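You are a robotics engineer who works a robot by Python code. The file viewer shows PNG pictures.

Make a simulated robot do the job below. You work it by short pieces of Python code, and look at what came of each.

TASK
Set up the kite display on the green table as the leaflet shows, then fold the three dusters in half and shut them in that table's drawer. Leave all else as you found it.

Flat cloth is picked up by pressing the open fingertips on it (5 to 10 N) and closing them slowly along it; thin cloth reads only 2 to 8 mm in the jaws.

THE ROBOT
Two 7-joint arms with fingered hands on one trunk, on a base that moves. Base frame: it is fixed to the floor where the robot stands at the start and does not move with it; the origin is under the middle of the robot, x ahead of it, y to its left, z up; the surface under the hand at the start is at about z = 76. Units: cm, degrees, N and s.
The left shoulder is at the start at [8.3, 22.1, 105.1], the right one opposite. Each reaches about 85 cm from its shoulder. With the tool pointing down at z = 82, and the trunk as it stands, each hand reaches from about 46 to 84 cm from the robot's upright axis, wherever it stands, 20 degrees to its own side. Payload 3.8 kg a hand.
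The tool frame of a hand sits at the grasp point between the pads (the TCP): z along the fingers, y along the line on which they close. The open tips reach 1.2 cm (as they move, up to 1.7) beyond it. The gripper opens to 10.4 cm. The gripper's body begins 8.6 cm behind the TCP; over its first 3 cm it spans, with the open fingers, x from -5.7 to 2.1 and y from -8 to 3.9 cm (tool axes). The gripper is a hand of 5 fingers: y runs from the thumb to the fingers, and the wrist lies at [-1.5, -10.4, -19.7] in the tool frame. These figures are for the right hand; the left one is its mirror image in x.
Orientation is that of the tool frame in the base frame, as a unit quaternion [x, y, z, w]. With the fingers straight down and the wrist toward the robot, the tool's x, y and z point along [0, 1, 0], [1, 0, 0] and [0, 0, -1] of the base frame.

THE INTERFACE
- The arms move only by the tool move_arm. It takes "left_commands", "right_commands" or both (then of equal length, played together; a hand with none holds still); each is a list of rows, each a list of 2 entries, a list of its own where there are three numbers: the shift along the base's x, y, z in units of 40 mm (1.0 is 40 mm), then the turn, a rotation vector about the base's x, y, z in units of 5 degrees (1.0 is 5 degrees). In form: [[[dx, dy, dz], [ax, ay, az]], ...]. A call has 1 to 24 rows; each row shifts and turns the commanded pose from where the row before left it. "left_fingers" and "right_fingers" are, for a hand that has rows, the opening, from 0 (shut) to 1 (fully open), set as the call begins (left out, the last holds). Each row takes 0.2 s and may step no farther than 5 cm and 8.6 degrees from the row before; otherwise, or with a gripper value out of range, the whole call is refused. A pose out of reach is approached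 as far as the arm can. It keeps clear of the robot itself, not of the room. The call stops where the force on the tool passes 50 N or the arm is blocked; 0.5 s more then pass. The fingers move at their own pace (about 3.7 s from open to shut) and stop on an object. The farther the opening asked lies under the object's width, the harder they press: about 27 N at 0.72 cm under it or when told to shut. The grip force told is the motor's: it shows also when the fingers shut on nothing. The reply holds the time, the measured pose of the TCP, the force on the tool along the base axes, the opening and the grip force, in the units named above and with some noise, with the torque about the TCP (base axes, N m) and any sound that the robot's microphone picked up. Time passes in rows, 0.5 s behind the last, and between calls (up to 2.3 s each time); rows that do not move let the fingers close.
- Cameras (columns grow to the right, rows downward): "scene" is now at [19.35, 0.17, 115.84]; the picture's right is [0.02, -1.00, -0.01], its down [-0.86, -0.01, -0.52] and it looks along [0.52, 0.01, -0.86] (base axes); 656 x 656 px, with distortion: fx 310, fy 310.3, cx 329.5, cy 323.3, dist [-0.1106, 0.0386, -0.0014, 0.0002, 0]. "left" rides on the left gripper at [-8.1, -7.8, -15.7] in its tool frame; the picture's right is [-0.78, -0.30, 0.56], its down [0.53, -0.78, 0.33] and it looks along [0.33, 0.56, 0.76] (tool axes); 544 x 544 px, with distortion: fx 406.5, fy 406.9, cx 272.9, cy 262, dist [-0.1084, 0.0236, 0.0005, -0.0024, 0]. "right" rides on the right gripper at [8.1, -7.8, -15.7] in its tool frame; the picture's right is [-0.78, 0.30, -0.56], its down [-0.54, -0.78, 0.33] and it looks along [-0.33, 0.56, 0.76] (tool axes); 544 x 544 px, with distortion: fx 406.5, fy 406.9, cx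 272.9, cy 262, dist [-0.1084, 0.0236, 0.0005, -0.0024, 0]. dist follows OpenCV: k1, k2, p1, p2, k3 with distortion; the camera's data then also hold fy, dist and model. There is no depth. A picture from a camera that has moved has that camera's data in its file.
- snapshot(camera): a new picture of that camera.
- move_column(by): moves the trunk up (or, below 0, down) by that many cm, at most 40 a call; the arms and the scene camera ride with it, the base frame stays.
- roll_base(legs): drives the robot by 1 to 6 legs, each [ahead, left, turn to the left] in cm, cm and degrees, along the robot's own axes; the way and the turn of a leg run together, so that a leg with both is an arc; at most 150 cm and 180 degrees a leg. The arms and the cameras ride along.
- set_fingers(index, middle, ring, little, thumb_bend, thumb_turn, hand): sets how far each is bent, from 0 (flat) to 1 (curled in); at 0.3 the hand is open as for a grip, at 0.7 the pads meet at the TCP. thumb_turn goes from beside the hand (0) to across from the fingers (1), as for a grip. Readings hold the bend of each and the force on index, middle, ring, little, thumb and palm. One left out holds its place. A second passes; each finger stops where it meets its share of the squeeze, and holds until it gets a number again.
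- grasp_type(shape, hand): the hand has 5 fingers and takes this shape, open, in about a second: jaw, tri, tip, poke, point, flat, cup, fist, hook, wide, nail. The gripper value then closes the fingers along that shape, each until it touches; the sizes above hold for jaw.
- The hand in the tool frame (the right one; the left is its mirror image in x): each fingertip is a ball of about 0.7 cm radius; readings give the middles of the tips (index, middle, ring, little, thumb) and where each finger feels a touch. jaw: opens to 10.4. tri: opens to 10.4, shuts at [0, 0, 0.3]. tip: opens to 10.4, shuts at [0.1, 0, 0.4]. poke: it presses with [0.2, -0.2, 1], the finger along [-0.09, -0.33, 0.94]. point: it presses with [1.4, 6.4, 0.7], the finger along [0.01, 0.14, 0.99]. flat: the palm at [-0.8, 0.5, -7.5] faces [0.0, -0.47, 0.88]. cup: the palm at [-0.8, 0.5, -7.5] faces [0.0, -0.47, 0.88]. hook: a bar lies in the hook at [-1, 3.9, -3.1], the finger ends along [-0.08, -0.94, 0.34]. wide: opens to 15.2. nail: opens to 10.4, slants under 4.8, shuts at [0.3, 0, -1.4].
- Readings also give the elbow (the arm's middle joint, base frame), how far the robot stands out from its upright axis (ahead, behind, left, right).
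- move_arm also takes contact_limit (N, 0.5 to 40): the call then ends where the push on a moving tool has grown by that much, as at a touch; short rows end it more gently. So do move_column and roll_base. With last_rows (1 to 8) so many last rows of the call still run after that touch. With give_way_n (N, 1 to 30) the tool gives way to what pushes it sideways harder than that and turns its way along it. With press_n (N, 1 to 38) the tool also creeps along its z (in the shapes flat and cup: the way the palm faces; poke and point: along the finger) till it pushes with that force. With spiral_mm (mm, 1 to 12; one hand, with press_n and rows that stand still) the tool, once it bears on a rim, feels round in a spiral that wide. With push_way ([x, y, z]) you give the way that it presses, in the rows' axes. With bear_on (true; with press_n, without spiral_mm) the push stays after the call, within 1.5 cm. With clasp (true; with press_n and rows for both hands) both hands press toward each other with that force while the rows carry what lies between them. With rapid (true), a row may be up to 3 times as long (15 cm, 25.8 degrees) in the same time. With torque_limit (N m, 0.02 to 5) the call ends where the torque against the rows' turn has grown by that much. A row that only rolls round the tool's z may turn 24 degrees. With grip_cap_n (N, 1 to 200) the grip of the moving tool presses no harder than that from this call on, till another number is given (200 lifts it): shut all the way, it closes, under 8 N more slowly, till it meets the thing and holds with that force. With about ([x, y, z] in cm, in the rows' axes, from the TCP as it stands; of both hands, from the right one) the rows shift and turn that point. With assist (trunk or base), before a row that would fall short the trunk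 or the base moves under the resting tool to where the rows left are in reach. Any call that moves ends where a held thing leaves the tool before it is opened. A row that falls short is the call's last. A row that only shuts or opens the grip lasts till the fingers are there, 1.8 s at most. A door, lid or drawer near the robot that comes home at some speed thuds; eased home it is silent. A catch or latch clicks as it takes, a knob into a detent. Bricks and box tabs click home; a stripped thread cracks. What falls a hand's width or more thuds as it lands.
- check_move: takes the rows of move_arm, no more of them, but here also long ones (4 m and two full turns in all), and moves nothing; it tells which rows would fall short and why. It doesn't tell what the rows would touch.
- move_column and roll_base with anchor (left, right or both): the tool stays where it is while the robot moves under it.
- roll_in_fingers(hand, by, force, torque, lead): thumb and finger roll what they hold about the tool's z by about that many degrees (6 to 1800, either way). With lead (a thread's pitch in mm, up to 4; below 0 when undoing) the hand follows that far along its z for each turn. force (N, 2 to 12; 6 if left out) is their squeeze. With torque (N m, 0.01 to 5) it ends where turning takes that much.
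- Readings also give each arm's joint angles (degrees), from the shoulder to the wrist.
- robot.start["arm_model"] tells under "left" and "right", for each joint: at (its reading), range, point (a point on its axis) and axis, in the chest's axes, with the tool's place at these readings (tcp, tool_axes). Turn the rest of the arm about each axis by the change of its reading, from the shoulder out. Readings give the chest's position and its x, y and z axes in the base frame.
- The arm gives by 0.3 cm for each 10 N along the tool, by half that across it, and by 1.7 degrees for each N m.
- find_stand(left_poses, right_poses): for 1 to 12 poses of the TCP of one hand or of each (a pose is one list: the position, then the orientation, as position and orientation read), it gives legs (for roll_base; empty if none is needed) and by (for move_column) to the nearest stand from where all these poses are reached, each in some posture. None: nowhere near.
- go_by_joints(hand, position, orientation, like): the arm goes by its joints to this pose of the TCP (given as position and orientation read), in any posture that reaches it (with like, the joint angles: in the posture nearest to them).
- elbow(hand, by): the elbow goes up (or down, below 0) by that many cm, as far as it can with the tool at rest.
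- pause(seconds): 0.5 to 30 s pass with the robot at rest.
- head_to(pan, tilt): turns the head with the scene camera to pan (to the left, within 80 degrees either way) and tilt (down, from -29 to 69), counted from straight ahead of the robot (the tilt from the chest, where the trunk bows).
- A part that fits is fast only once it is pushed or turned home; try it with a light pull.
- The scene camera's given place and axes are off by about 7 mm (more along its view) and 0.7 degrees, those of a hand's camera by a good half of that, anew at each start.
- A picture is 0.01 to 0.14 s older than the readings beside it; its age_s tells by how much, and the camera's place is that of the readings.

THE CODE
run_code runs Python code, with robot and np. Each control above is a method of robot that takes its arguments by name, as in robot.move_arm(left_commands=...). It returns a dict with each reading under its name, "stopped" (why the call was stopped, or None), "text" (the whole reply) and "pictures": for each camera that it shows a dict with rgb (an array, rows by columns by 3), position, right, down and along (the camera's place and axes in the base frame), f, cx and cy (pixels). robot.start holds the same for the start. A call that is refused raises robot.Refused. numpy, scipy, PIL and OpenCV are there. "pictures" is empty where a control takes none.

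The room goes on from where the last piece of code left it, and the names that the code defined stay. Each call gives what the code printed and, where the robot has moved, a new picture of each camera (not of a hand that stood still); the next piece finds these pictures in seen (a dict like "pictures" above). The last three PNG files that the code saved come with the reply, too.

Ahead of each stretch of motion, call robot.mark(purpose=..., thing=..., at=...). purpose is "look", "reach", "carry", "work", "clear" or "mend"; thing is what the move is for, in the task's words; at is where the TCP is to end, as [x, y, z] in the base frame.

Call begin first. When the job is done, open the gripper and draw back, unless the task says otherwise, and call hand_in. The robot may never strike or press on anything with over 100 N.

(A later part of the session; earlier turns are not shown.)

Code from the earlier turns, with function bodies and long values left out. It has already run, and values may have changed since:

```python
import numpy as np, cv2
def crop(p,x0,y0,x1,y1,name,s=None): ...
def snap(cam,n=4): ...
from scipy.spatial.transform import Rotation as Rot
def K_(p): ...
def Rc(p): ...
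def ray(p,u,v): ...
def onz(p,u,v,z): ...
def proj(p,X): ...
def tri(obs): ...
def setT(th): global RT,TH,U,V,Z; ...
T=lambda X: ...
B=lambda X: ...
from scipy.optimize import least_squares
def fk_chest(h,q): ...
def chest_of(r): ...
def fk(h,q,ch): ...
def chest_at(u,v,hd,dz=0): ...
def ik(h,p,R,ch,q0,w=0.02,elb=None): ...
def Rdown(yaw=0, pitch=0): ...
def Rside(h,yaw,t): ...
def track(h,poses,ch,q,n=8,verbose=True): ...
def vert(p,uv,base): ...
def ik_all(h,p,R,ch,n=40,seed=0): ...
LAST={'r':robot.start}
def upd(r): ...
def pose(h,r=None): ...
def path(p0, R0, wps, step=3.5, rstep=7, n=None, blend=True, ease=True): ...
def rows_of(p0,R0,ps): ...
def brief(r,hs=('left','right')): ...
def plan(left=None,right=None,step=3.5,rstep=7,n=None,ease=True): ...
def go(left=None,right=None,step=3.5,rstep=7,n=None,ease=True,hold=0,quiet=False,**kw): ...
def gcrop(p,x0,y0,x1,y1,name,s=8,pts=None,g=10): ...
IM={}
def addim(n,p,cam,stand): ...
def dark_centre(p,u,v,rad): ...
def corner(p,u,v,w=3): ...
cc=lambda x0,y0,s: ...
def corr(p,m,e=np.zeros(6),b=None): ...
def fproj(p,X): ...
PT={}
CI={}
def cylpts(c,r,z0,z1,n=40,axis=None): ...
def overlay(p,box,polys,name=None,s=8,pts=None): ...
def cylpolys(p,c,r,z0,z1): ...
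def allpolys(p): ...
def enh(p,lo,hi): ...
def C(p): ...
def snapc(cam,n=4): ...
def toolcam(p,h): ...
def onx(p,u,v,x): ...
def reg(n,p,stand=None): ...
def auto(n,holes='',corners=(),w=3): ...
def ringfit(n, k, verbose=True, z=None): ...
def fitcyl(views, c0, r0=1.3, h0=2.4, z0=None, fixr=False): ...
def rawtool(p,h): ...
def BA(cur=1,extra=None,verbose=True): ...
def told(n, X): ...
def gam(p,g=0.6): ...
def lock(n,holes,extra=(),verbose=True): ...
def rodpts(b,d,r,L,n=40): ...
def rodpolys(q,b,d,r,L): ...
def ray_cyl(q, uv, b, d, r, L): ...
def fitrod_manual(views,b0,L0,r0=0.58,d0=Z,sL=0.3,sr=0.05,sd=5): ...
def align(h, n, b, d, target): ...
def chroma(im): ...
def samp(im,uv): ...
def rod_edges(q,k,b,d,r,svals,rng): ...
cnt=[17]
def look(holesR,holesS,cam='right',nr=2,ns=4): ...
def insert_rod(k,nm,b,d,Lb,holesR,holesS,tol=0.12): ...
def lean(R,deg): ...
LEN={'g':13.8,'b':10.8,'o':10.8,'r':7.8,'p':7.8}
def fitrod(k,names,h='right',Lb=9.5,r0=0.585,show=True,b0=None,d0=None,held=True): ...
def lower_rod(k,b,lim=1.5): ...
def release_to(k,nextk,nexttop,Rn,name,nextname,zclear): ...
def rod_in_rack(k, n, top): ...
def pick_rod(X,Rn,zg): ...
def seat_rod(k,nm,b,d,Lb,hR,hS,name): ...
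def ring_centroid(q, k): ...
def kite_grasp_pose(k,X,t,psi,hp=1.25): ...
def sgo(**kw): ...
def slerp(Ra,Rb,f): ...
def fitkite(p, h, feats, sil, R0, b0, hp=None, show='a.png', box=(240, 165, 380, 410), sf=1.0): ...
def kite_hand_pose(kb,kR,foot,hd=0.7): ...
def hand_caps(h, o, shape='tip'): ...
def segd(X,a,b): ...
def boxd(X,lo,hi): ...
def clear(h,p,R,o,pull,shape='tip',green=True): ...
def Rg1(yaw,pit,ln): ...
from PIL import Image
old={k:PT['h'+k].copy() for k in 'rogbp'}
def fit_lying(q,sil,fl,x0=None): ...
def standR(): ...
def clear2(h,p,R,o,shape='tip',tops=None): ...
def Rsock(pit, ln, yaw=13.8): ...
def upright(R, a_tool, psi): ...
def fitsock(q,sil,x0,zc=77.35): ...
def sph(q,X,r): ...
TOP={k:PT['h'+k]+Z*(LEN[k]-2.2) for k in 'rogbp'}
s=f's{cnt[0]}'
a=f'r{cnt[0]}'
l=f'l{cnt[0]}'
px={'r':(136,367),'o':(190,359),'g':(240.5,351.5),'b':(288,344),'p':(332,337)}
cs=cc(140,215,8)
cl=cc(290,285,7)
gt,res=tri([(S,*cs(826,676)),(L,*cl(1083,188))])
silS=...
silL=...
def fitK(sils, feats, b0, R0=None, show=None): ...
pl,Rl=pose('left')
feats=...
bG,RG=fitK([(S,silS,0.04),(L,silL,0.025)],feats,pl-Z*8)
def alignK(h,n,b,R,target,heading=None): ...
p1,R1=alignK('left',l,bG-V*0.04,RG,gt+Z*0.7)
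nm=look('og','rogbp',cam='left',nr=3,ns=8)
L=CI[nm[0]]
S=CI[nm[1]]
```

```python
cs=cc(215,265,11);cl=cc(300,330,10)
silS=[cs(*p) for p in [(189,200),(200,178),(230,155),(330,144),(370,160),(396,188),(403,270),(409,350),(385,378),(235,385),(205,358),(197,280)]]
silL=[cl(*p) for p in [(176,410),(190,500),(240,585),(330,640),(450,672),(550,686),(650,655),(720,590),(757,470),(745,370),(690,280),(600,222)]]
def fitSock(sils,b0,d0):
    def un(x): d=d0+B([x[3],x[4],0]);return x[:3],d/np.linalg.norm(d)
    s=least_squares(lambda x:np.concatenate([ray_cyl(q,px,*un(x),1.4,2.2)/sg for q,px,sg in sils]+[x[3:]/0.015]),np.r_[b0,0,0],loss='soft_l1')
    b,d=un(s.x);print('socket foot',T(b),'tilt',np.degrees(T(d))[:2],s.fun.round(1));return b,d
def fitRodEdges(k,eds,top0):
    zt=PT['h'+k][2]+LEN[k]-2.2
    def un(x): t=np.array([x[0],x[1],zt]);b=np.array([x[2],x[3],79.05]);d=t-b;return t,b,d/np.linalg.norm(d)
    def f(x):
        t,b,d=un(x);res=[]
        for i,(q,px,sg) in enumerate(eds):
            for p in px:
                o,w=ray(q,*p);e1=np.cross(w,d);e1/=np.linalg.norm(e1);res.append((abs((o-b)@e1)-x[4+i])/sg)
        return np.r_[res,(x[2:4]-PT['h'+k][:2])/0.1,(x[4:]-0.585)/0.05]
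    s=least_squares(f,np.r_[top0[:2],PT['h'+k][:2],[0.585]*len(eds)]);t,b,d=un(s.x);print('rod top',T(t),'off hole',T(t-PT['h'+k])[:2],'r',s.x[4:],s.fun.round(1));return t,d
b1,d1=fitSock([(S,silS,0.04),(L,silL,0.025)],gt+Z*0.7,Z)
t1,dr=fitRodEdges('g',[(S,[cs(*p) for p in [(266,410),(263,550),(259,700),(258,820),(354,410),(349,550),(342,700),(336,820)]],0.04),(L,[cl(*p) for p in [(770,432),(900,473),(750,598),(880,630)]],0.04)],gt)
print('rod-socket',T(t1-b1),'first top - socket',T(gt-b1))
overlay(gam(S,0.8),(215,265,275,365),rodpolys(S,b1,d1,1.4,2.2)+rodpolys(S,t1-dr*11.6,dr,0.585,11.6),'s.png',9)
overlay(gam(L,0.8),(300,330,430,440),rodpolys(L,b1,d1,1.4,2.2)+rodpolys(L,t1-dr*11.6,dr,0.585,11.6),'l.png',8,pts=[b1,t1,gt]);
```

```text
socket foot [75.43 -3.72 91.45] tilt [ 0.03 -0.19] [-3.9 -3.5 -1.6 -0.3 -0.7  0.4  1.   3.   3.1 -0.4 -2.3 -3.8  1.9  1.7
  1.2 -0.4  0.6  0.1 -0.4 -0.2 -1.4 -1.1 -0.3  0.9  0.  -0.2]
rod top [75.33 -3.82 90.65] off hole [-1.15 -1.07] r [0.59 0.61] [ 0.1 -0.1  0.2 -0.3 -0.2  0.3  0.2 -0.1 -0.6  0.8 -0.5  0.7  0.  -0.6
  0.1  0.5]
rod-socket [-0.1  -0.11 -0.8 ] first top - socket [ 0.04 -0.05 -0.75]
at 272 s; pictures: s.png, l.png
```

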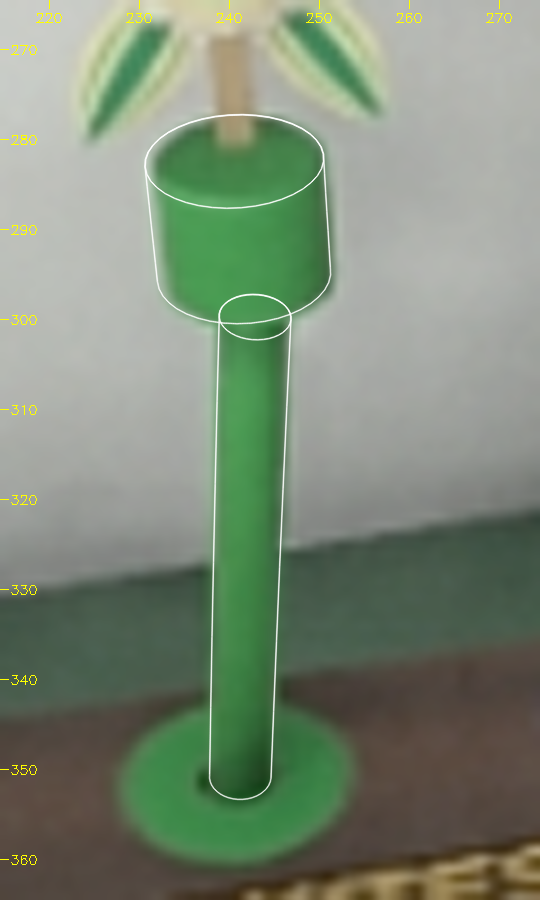

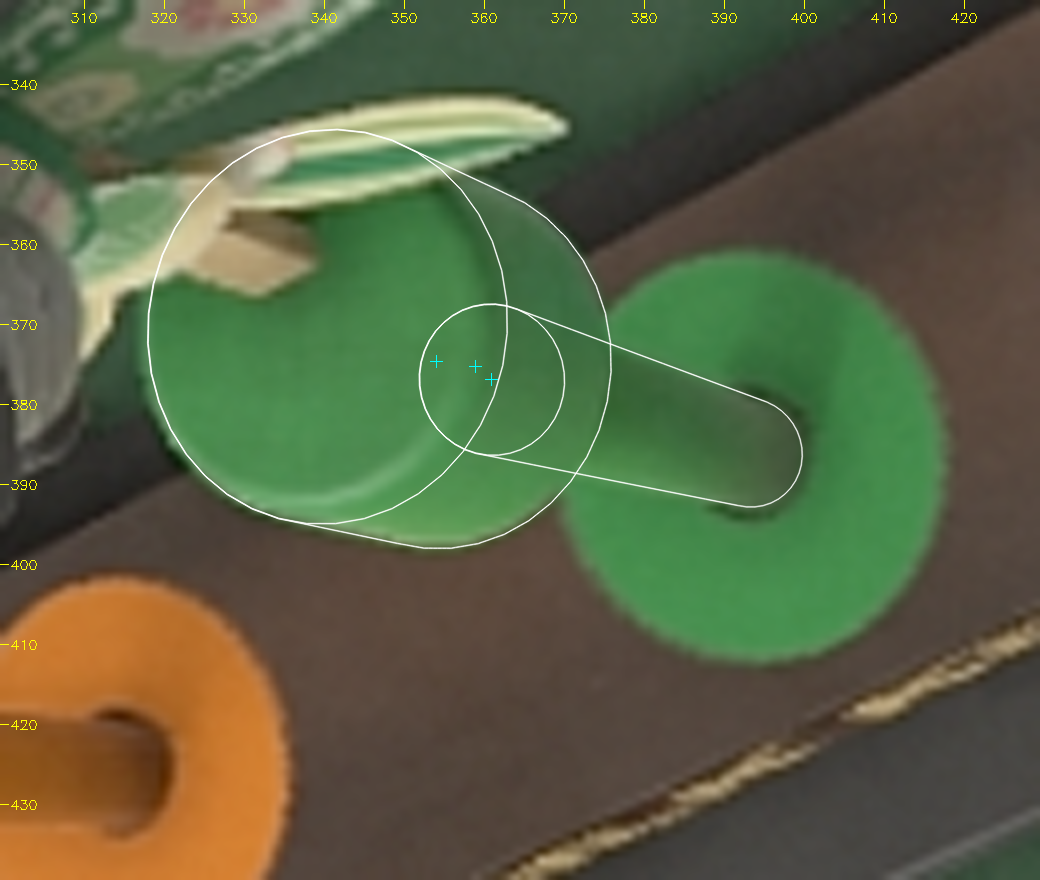

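```python
robot.mark(purpose='carry',thing='green kite',at=[float(x) for x in B([76.9,-2.6,97.1])])
p,R=pose('left');f0=np.array(LAST['r']['left_ft_force'])
r=go(left=[(p-Z*1.5+(U+V)*0.02,R)],n=6,hold=1)
nm2=look('og','rog',cam='left',nr=2,ns=6)
def cmp(n1,n2,box,s=5,name='l.png'):
    a=gcrop(gam(CI[n1],0.8),*box,None,s);b=gcrop(gam(CI[n2],0.8),*box,None,s);Image.fromarray(np.hstack([a,b])).save(name)
cmp(nm[0],nm2[0],(290,300,430,420),6);cmp(nm[1],nm2[1],(205,230,280,365),6,'s.png')
```

```text
t 273.6 stopped: None
  * left_touch [[-0.88, 0.23, 0.47], [0.97, 0.31, 0.47], None, None, [-0.11, -0.46, 0.42]]
  * left joints allow a turn about the tool's z of [100.0, -60.0]
  left T [75.97 -3.61 98.  ] F(T) [-0.76 -0.02  0.2 ] M [0.05, -0.08, 0.02] w 0.0 g 4.9 ff [3.8, 2.2, 0.0, 0.0, 5.8, 0.1] 
     q [131.4, 5.5, -102.5, 77.5, 84.1, -71.0, 70.6] elb [ 49.51  27.47 118.  ]
l52 lock 2 [-0.09  0.17 -0.04] [ 0.06  0.08 -0.04] res 0.14047724994253485
s52 lock 3 [-0. -0. -0.] [-0.01  0.   -0.  ] res 0.029963837192298115
at 274 s; pictures: scene, left, l.png, s.png
```

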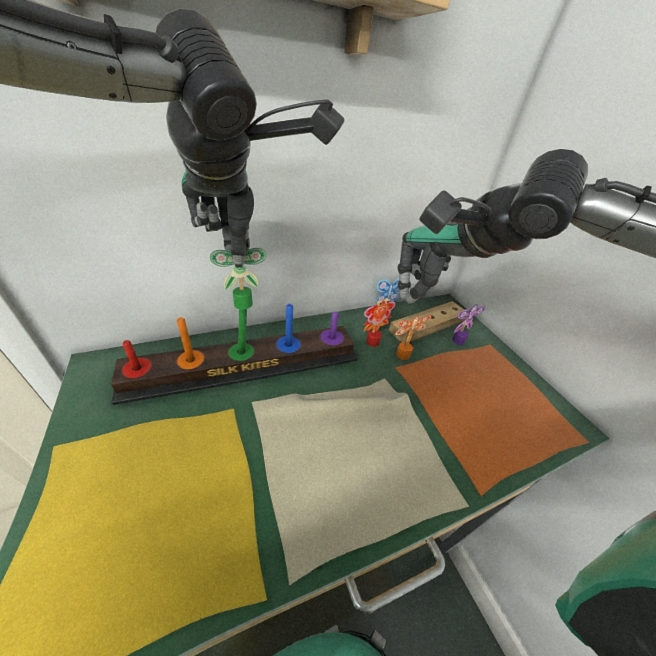

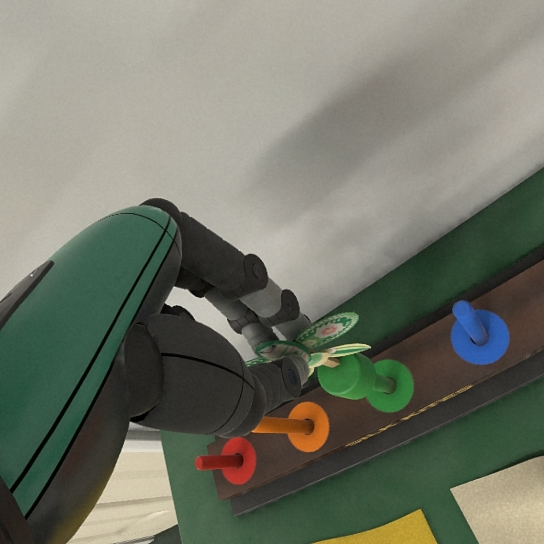

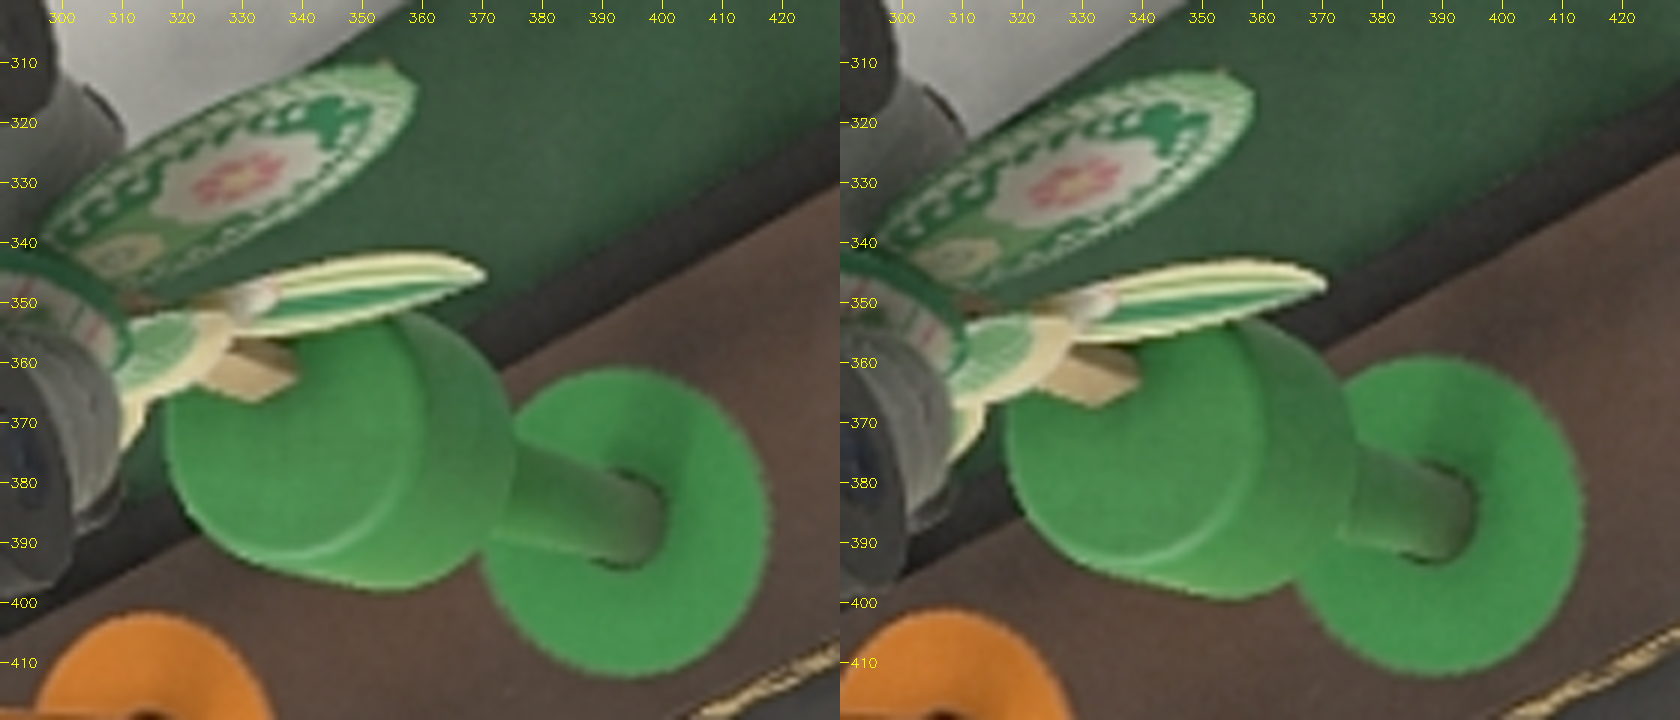

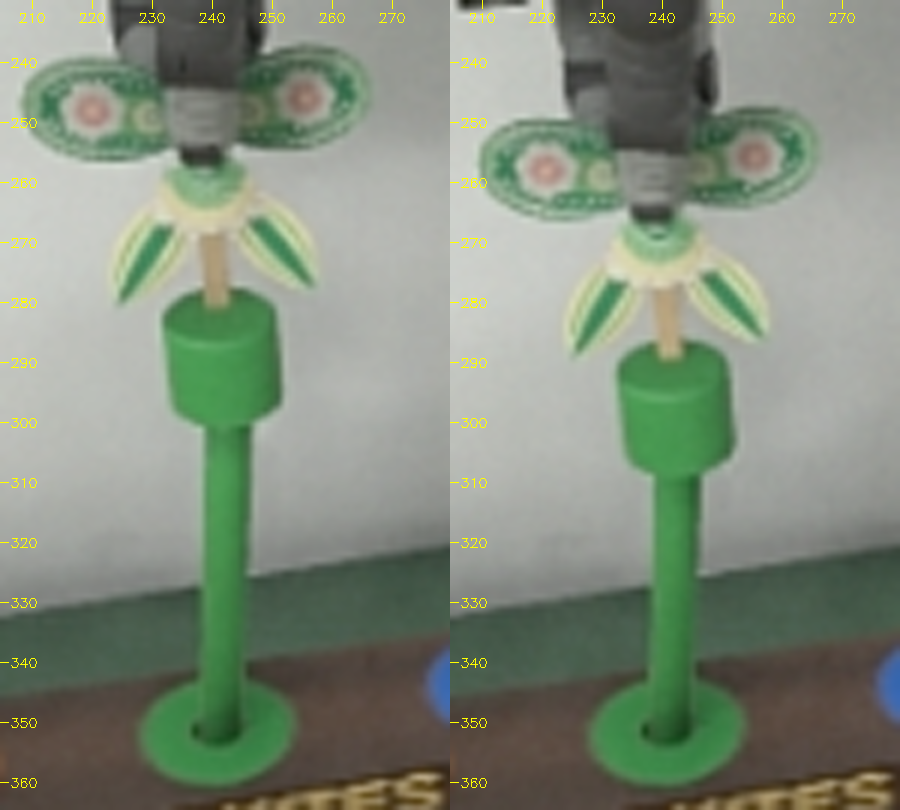

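```python
p,R=pose('left')
r=go(left=[(p+U*1.08+V*1.05-Z*0.45,R),(p+U*1.08+V*1.05-Z*0.8,R)],n=6,hold=2)
print(r['left_mean force'])
for i in range(4):
    r=upd(robot.move_arm(left_commands=[[[0,0,-0.2/4],[0,0,0]],[[0,0,0],[0,0,0]],[[0,0,0],[0,0,0]]]))
    print(T(pose('left')[0]),T(r['left_mean force']))
    if r['left_mean force'][2]>1.0: break
nm3=look('og','rog',cam='left',nr=2,ns=6)
cmp(nm2[0],nm3[0],(290,300,430,420),6);cmp(nm2[1],nm3[1],(200,230,275,365),6,'s.png')
```

```text
t 275.5 stopped: None
  * left_mean force [-0.43, -0.04, 0.88]
  * left_touch [[-0.92, 0.13, 0.49], [0.9, 0.29, 0.42], None, None, [-0.07, -0.51, 0.36]]
  * right_mean force [-0.22, -0.06, -0.29]
  * left joints allow a turn about the tool's z of [100.0, -60.0]
  left T [77.07 -2.54 97.33] F(T) [-0.37  0.15  1.2 ] M [0.01, -0.07, 0.0] w 0.01 g 4.6 ff [3.8, 2.3, 0.1, 0.1, 6.1, 0.0] 
     q [130.2, 6.6, -102.9, 76.9, 83.3, -69.9, 69.2] elb [ 49.71  28.01 117.51]
[-0.43, -0.04, 0.88]
[77.   -2.56 97.26] [-0.36  0.06  4.26]
l53 lock 2 [-0.09  0.18 -0.06] [ 0.05  0.08 -0.04] res 0.13010693621629343
s53 lock 3 [-0. -0. -0.] [-0.01  0.   -0.  ] res 0.03288132320335535
at 276 s; pictures: scene, left, l.png, s.png
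```

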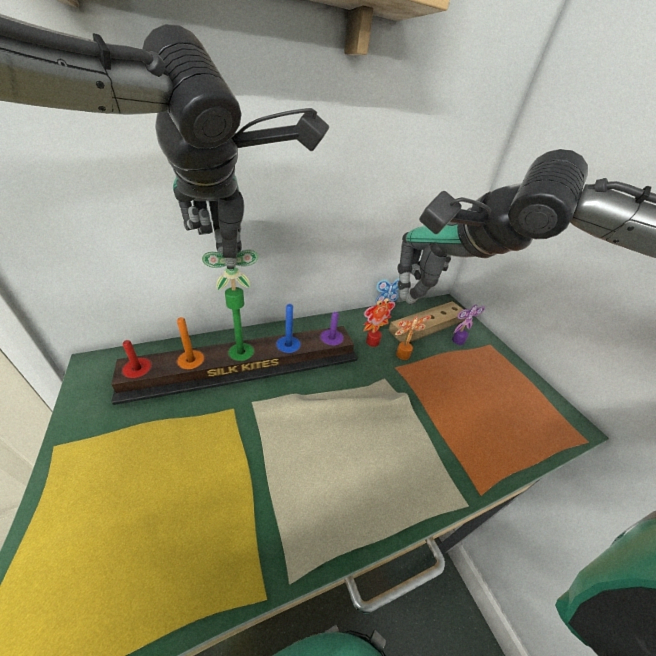

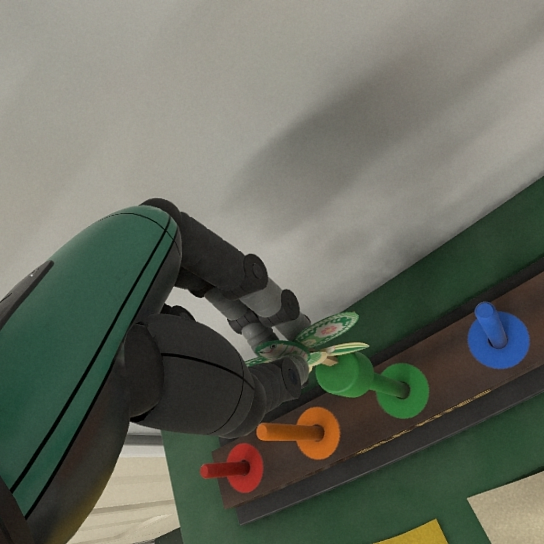

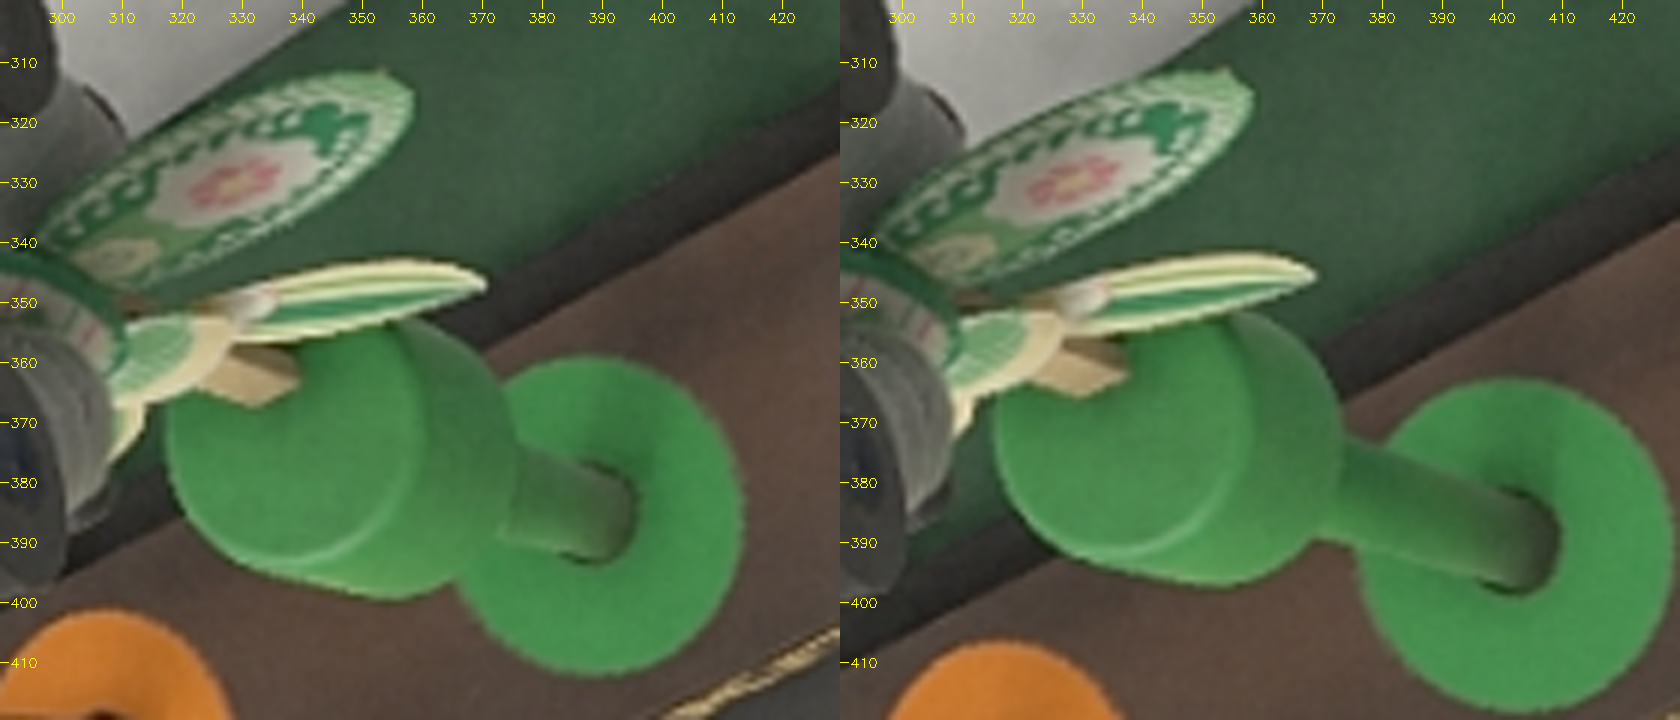

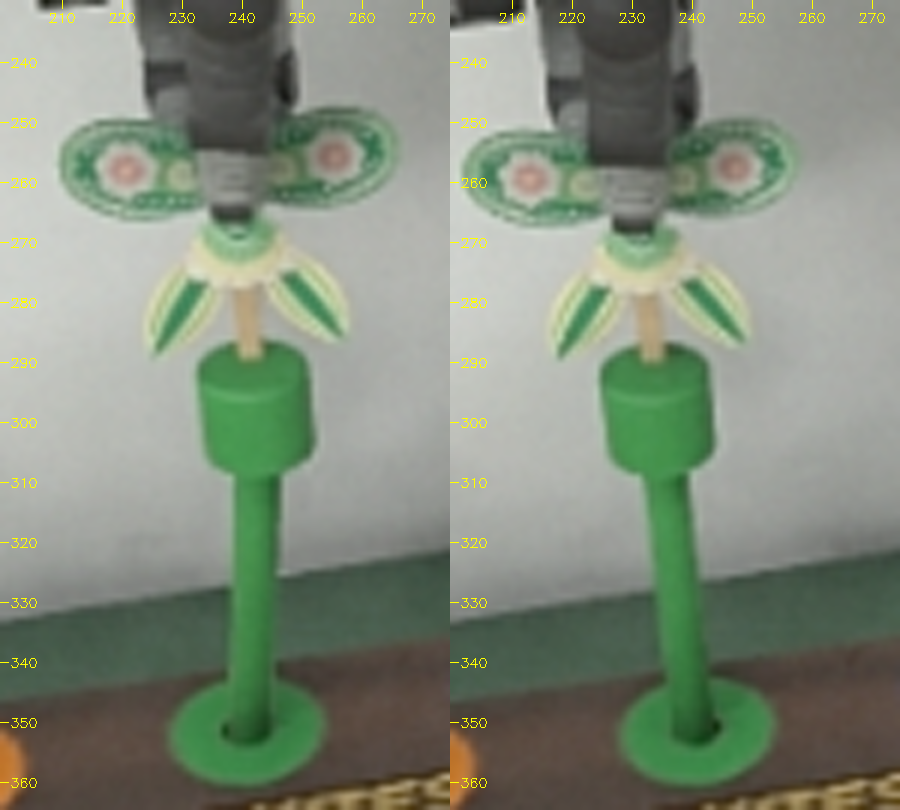

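```python
L=CI[nm3[0]];S=CI[nm3[1]]
gcrop(gam(S,0.8),205,270,265,365,'s.png',12,g=10)
gcrop(gam(L,0.8),300,330,440,430,'l.png',10,g=10);
```

```text
at 276 s; pictures: s.png, l.png
```

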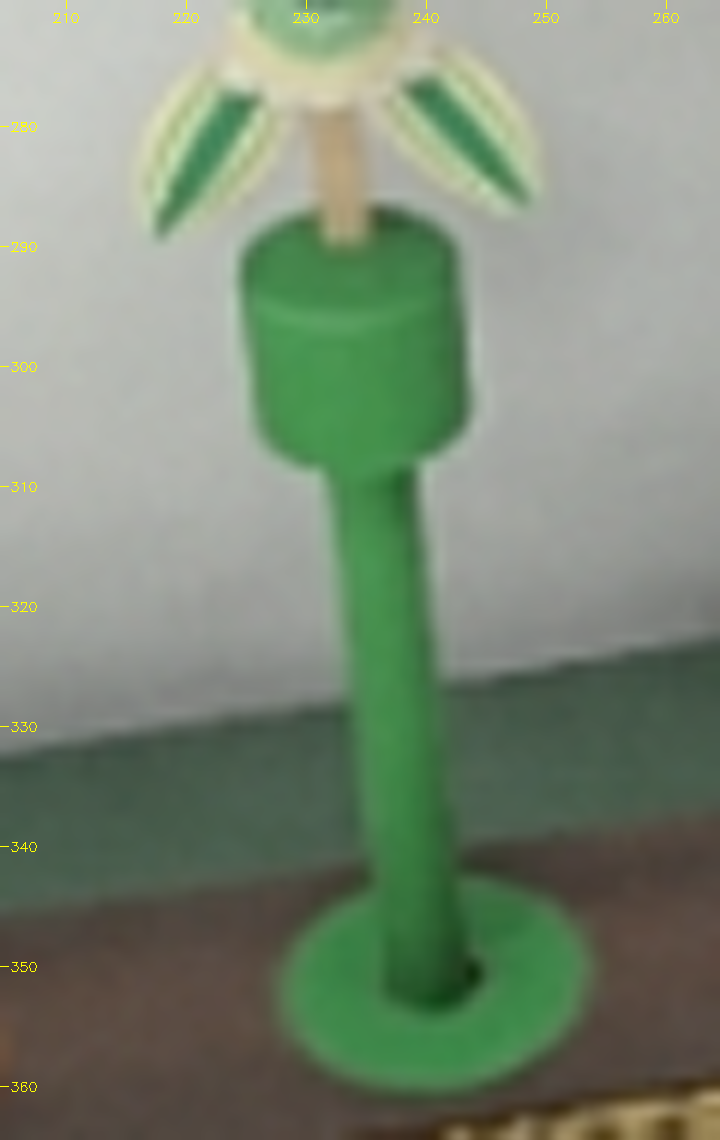

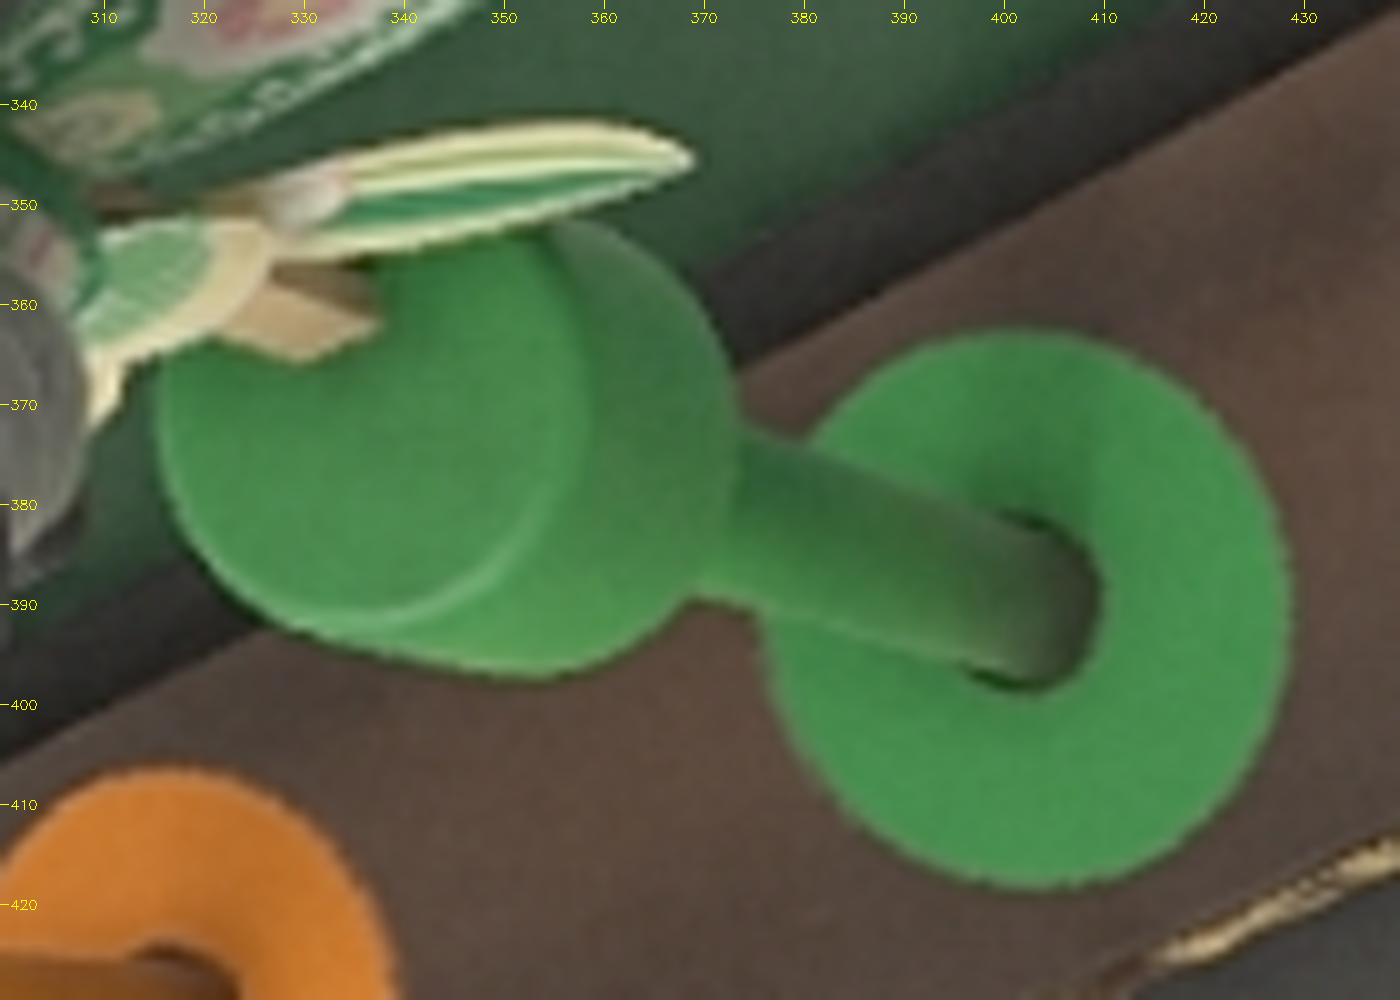

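```python
cs=cc(205,270,12);cl=cc(300,330,10)
silS=[cs(*p) for p in [(238,270),(255,238),(290,213),(390,203),(430,219),(457,255),(465,340),(471,410),(450,447),(295,462),(260,430),(249,350)]]
silL=[cl(*p) for p in [(155,400),(168,490),(215,575),(310,632),(430,665),(530,679),(630,648),(675,612),(738,400),(715,330),(665,265),(590,221)]]
b2,d2=fitSock([(S,silS,0.04),(L,silL,0.025)],PT['hg']+Z*10.1,Z)
t2,dr=fitRodEdges('g',[(S,[cs(*p) for p in [(329,490),(344,620),(362,780),(374,870),(420,490),(433,620),(447,780),(456,860)]],0.04),(L,[cl(*p) for p in [(755,426),(800,443),(950,495),(710,597),(750,608),(940,663)]],0.04)],PT['hg']+Z*11.6)
print(T(b2-PT['hg']))
b3,d3=fitSock([(S,silS,0.04)],b2,Z)
for zf in [89.05,89.25]:
    s_=least_squares(lambda x:ray_cyl(S,silS,B([x[0],x[1],zf]),Z,1.4,2.2)/0.04,T(b2)[:2]);print(zf,s_.x,s_.fun.round(1))
    s_=least_squares(lambda x:ray_cyl(L,silL,B([x[0],x[1],zf]),Z,1.4,2.2)/0.025,T(b2)[:2]);print(zf,s_.x,s_.fun.round(1))
```

```text
socket foot [76.56 -2.63 89.33] tilt [0.09 0.2 ] [-3.  -2.6 -0.7  0.2 -0.4 -0.1 -0.   0.7  2.4  0.1 -2.1 -3.1  1.4  1.2
  1.1 -0.7  0.6  0.2 -0.3 -0.3 -0.5 -0.3  0.1  0.3  0.1  0.2]
rod top [76.52 -2.7  90.65] off hole [0.03 0.05] r [0.58 0.61] [-0.1 -0.   0.4  0.1  0.2  0.2 -0.5 -0.2 -0.3 -0.2  0.9 -0.1 -0.2  0.3
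  0.4  1.1 -0.2  0.4]
[ 0.08  0.13 10.28]
socket foot [77.22 -2.72 88.84] tilt [-0.33  0.09] [-0.6 -0.3  1.   1.1  0.  -1.2 -1.1 -0.3  1.7  0.8 -0.3 -1.  -0.4  0.1]
89.05 [76.91 -2.7 ] [-0.9 -0.6  0.8  0.9 -0.2 -1.5 -1.3 -0.7  1.3  0.5 -0.7 -1.2]
89.05 [76.65 -2.52] [ 1.9  1.6  1.4 -0.4  0.8  0.5  0.4  0.6  0.9  1.2  1.5  1.5]
89.25 [76.61 -2.69] [-1.1 -0.8  0.6  0.7 -0.5 -1.7 -1.5 -1.   0.9  0.1 -1.  -1.5]
89.25 [76.6  -2.58] [ 1.1  0.9  0.9 -0.7  0.6  0.3  0.2  0.4  0.5  0.6  0.8  0.8]
at 276 s; pictures: none, as the robot has not moved
```

```python
robot.mark(purpose='work',thing='green kite',at=[float(x) for x in pose('left')[0]])
z=[[0,0,0],[0,0,0]]
r=upd(robot.move_arm(left_commands=[z,z,[[0,0,-0.15/4],[0,0,0]],[[0,0,-0.15/4],[0,0,0]],[[0,0,-0.1/4],[0,0,0]],z,z],left_fingers=0.0,grip_cap_n=11));brief(r,['left']);print(r['left_fingertips'])
nm4=look('og','rog',cam='left',nr=2,ns=6)
cmp(nm3[0],nm4[0],(290,300,430,420),6);cmp(nm3[1],nm4[1],(200,230,275,365),6,'s.png')
```

```text
t 277.6 stopped: None
  * left_mean force [-0.31, -0.21, 8.73]
  * left_touch [[-0.73, 0.2, 0.49], [0.84, 0.22, 0.29], None, None, [-0.13, -0.44, 0.28]]
  * right_mean force [-0.21, -0.06, -0.3]
  * left joints allow a turn about the tool's z of [100.0, -60.0]
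  left T [77.01 -2.56 97.13] F(T) [-0.45 -0.04  8.9 ] M [0.01, -0.05, 0.0] w 0.06 g 11.8 ff [7.7, 5.6, 0.1, 0.0, 13.1, 0.0] 
     q [129.9, 6.7, -103.0, 77.3, 82.8, -69.6, 69.7] elb [ 49.75  28.11 117.27]
[[-0.8, 0.6, 0.43], [0.79, 0.68, 0.41], [2.59, -0.52, -6.47], [3.71, -0.48, -6.95], [-0.11, -1.05, 0.29]]
l54 lock 2 [-0.09  0.18 -0.06] [ 0.05  0.08 -0.04] res 0.13320148624404737
s54 lock 3 [ 0. -0. -0.] [-0.01 -0.   -0.  ] res 0.053956009315214715
at 278 s; pictures: scene, l.png, s.png
```

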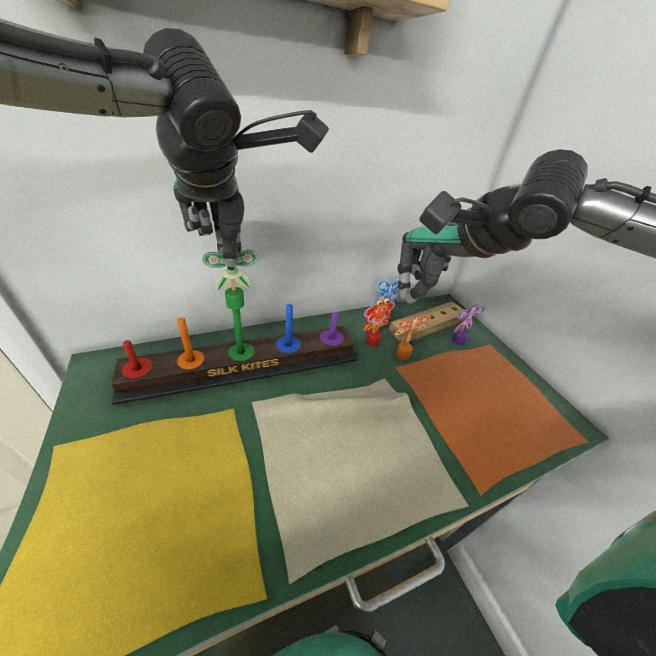

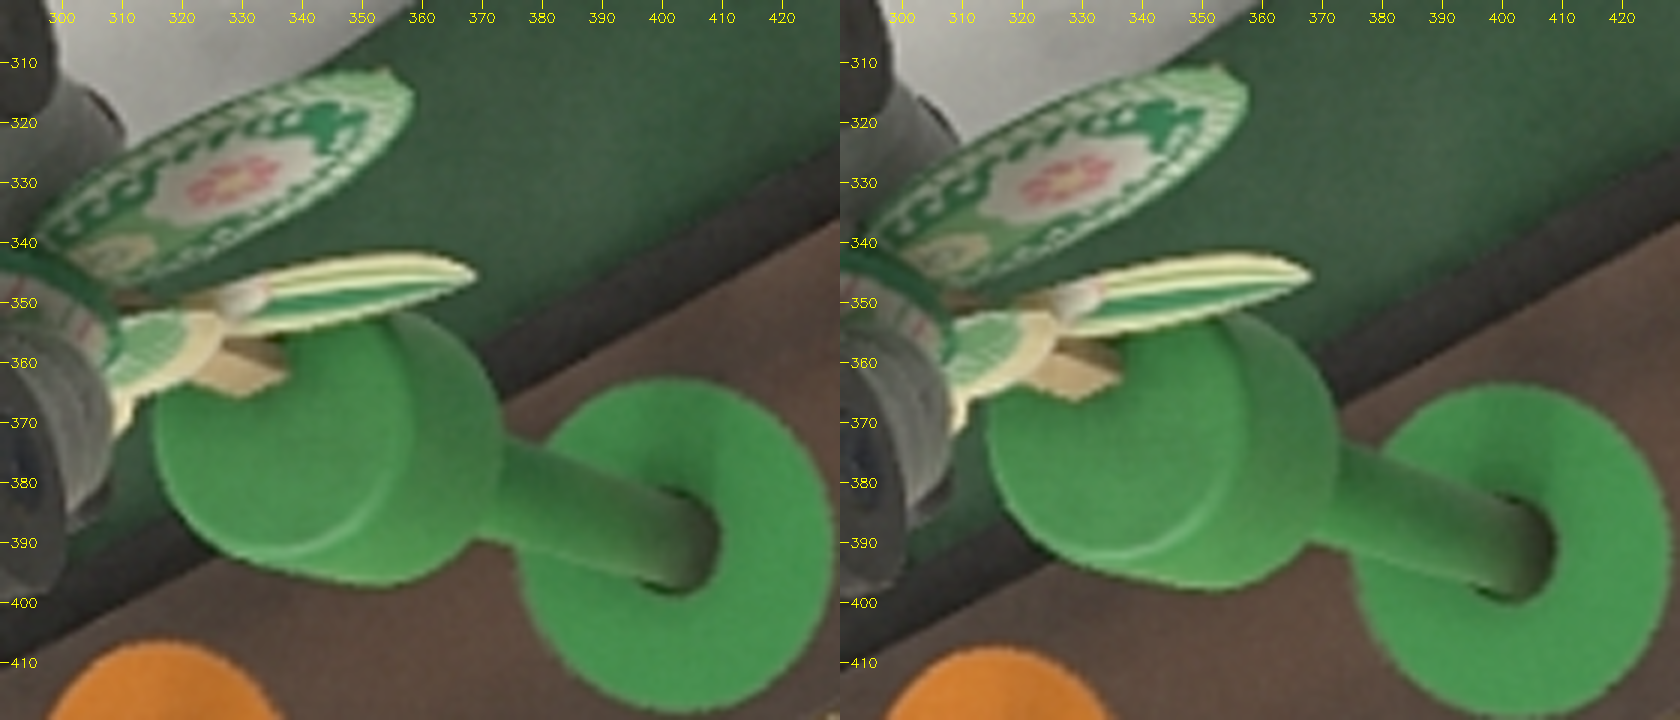

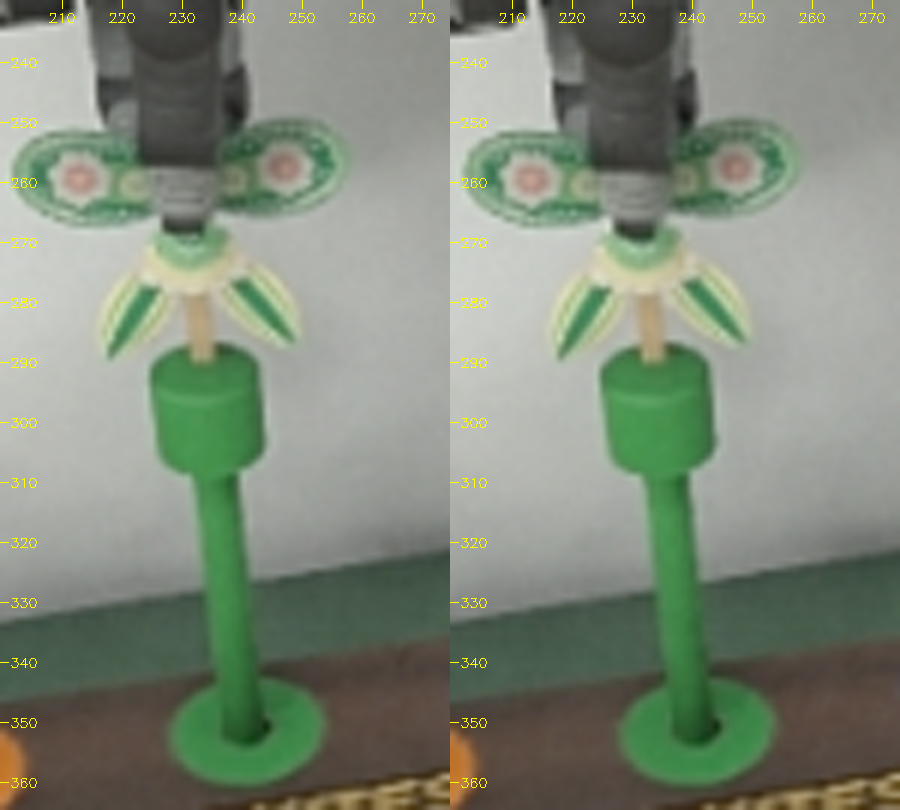

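```python
dn=lambda d:[[0,0,d/4],[0,0,0]]
r=upd(robot.move_arm(left_commands=[z,z,dn(-0.15),dn(-0.15),dn(-0.15),dn(-0.1),z,z],left_fingers=0.0,grip_cap_n=24));brief(r,['left']);print(r['left_fingertips']);print(r['text'][-300:])
nm5=look('og','rog',cam='left',nr=2,ns=6)
cmp(nm4[0],nm5[0],(290,300,430,420),6);cmp(nm4[1],nm5[1],(200,230,275,365),6,'s.png')
```

```text
t 279.7 stopped: None
  * left_mean force [-0.74, -0.42, 14.23]
  * left_touch [[-0.97, 0.18, 0.41], [0.57, 0.24, 0.3], None, None, [-0.11, -0.54, 0.26]]
  * right_mean force [-0.19, -0.06, -0.3]
  * left joints allow a turn about the tool's z of [100.0, -60.0]
  left T [77.   -2.58 96.92] F(T) [-0.95  0.05 13.7 ] M [-0.01, -0.12, 0.02] w 0.0 g 23.7 ff [15.0, 14.5, 0.0, 0.0, 28.6, 0.0] 
     q [129.6, 6.9, -103.0, 77.5, 82.5, -69.3, 70.0] elb [ 49.8   28.21 117.2 ]
[[-1.13, 0.61, 0.43], [0.59, 0.67, 0.33], [2.59, -0.52, -6.47], [3.71, -0.48, -6.95], [-0.12, -0.83, 0.38]]
 [100.0, -60.0]
trunk travel left (down, up): [-14.3, 31.4]
robot x, y, heading: [13.57, 9.07, 24.6]
stands out: [65.0, 36.0, 36.0, 58.0]
chest position: [17.45, 10.95, 106.41]
chest axes: [[0.8798, 0.4031, -0.2519], [-0.4165, 0.9091, -0.0002], [0.2289, 0.1051, 0.9678]]
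head pan, tilt: [-24.9, 26.0]
l55 lock 2 [-0.09  0.16 -0.05] [ 0.05  0.07 -0.04] res 0.12719882439432695
s55 lock 3 [ 0. -0. -0.] [-0. -0. -0.] res 0.05942207133460897
at 280 s; pictures: scene, l.png, s.png
```

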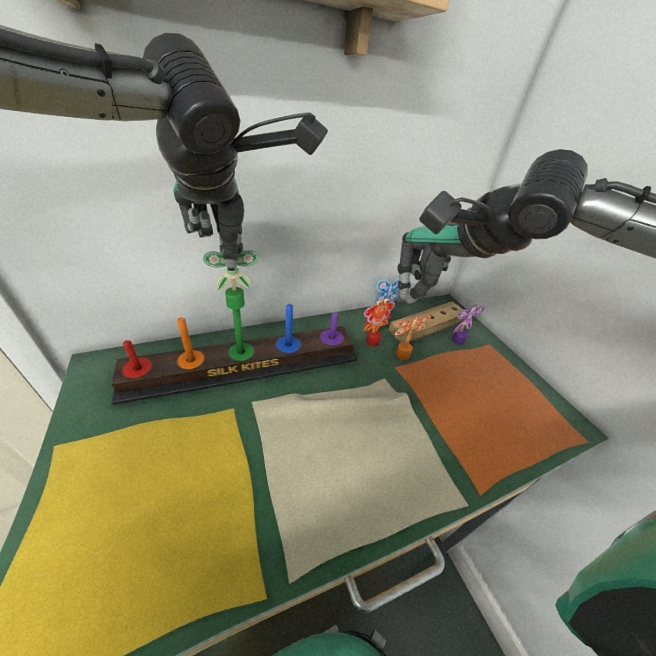

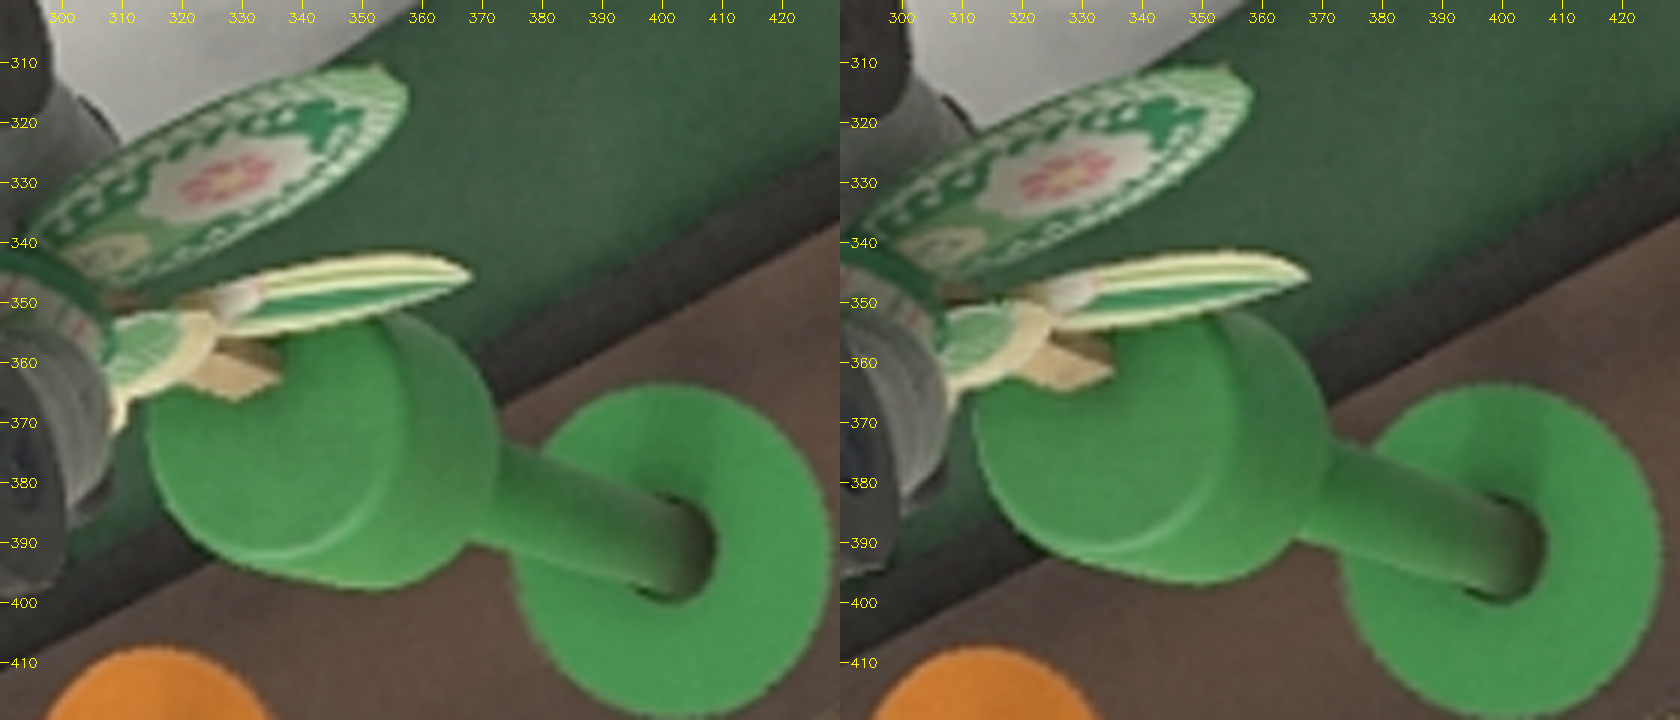

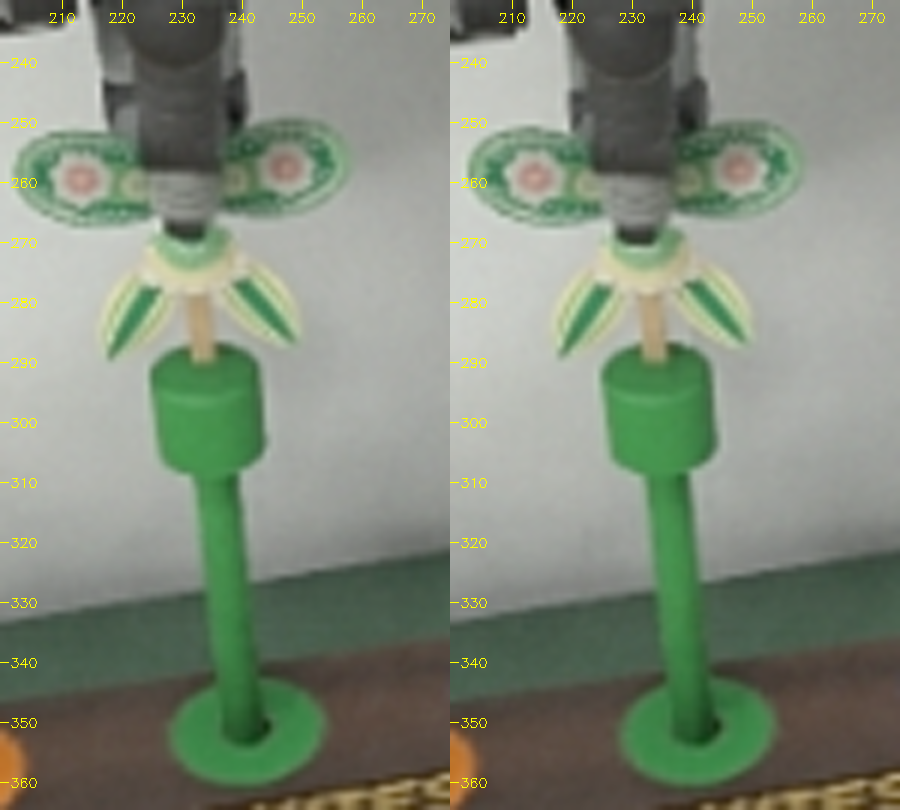

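```python
p,R=pose('left')
robot.mark(purpose='clear',thing='green kite',at=[float(x) for x in B([60,38,93])])
r=upd(robot.move_arm(left_commands=[dn(0.35),dn(0.3),z,z,z],left_fingers=0.25,grip_cap_n=5));brief(r,['left']);print(r['left_fingertips'])
nm6=look('og','rog',cam='left',nr=2,ns=6)
cmp(nm5[0],nm6[0],(230,280,430,420),4);cmp(nm5[1],nm6[1],(200,230,275,365),6,'s.png')
```

```text
t 281.9 stopped: None
  * left_mean force [-0.52, 0.15, -0.01]
  * right_mean force [-0.15, 0.05, -0.39]
  * left joints allow a turn about the tool's z of [100.0, -60.0]
  left T [77.1  -2.55 96.65] F(T) [-0.8   0.42  0.  ] M [-0.01, -0.12, -0.01] w 2.7 g 0.0 ff [0.1, 0.1, 0.1, 0.1, 0.0, 0.1] 
     q [130.5, 6.5, -104.2, 77.3, 83.8, -68.8, 69.8] elb [ 49.74  28.02 117.5 ]
[[-0.93, 2.06, 0.41], [0.73, 2.04, 0.37], [2.55, -0.63, -5.59], [3.51, -0.83, -6.22], [-0.06, -2.13, 0.31]]
l56 lock 2 [-0.09  0.16 -0.04] [ 0.06  0.08 -0.09] res 0.18361563797327562
s56 lock 3 [ 0. -0. -0.] [-0. -0. -0.] res 0.040313050410759395
at 282 s; pictures: scene, left, l.png, s.png
```

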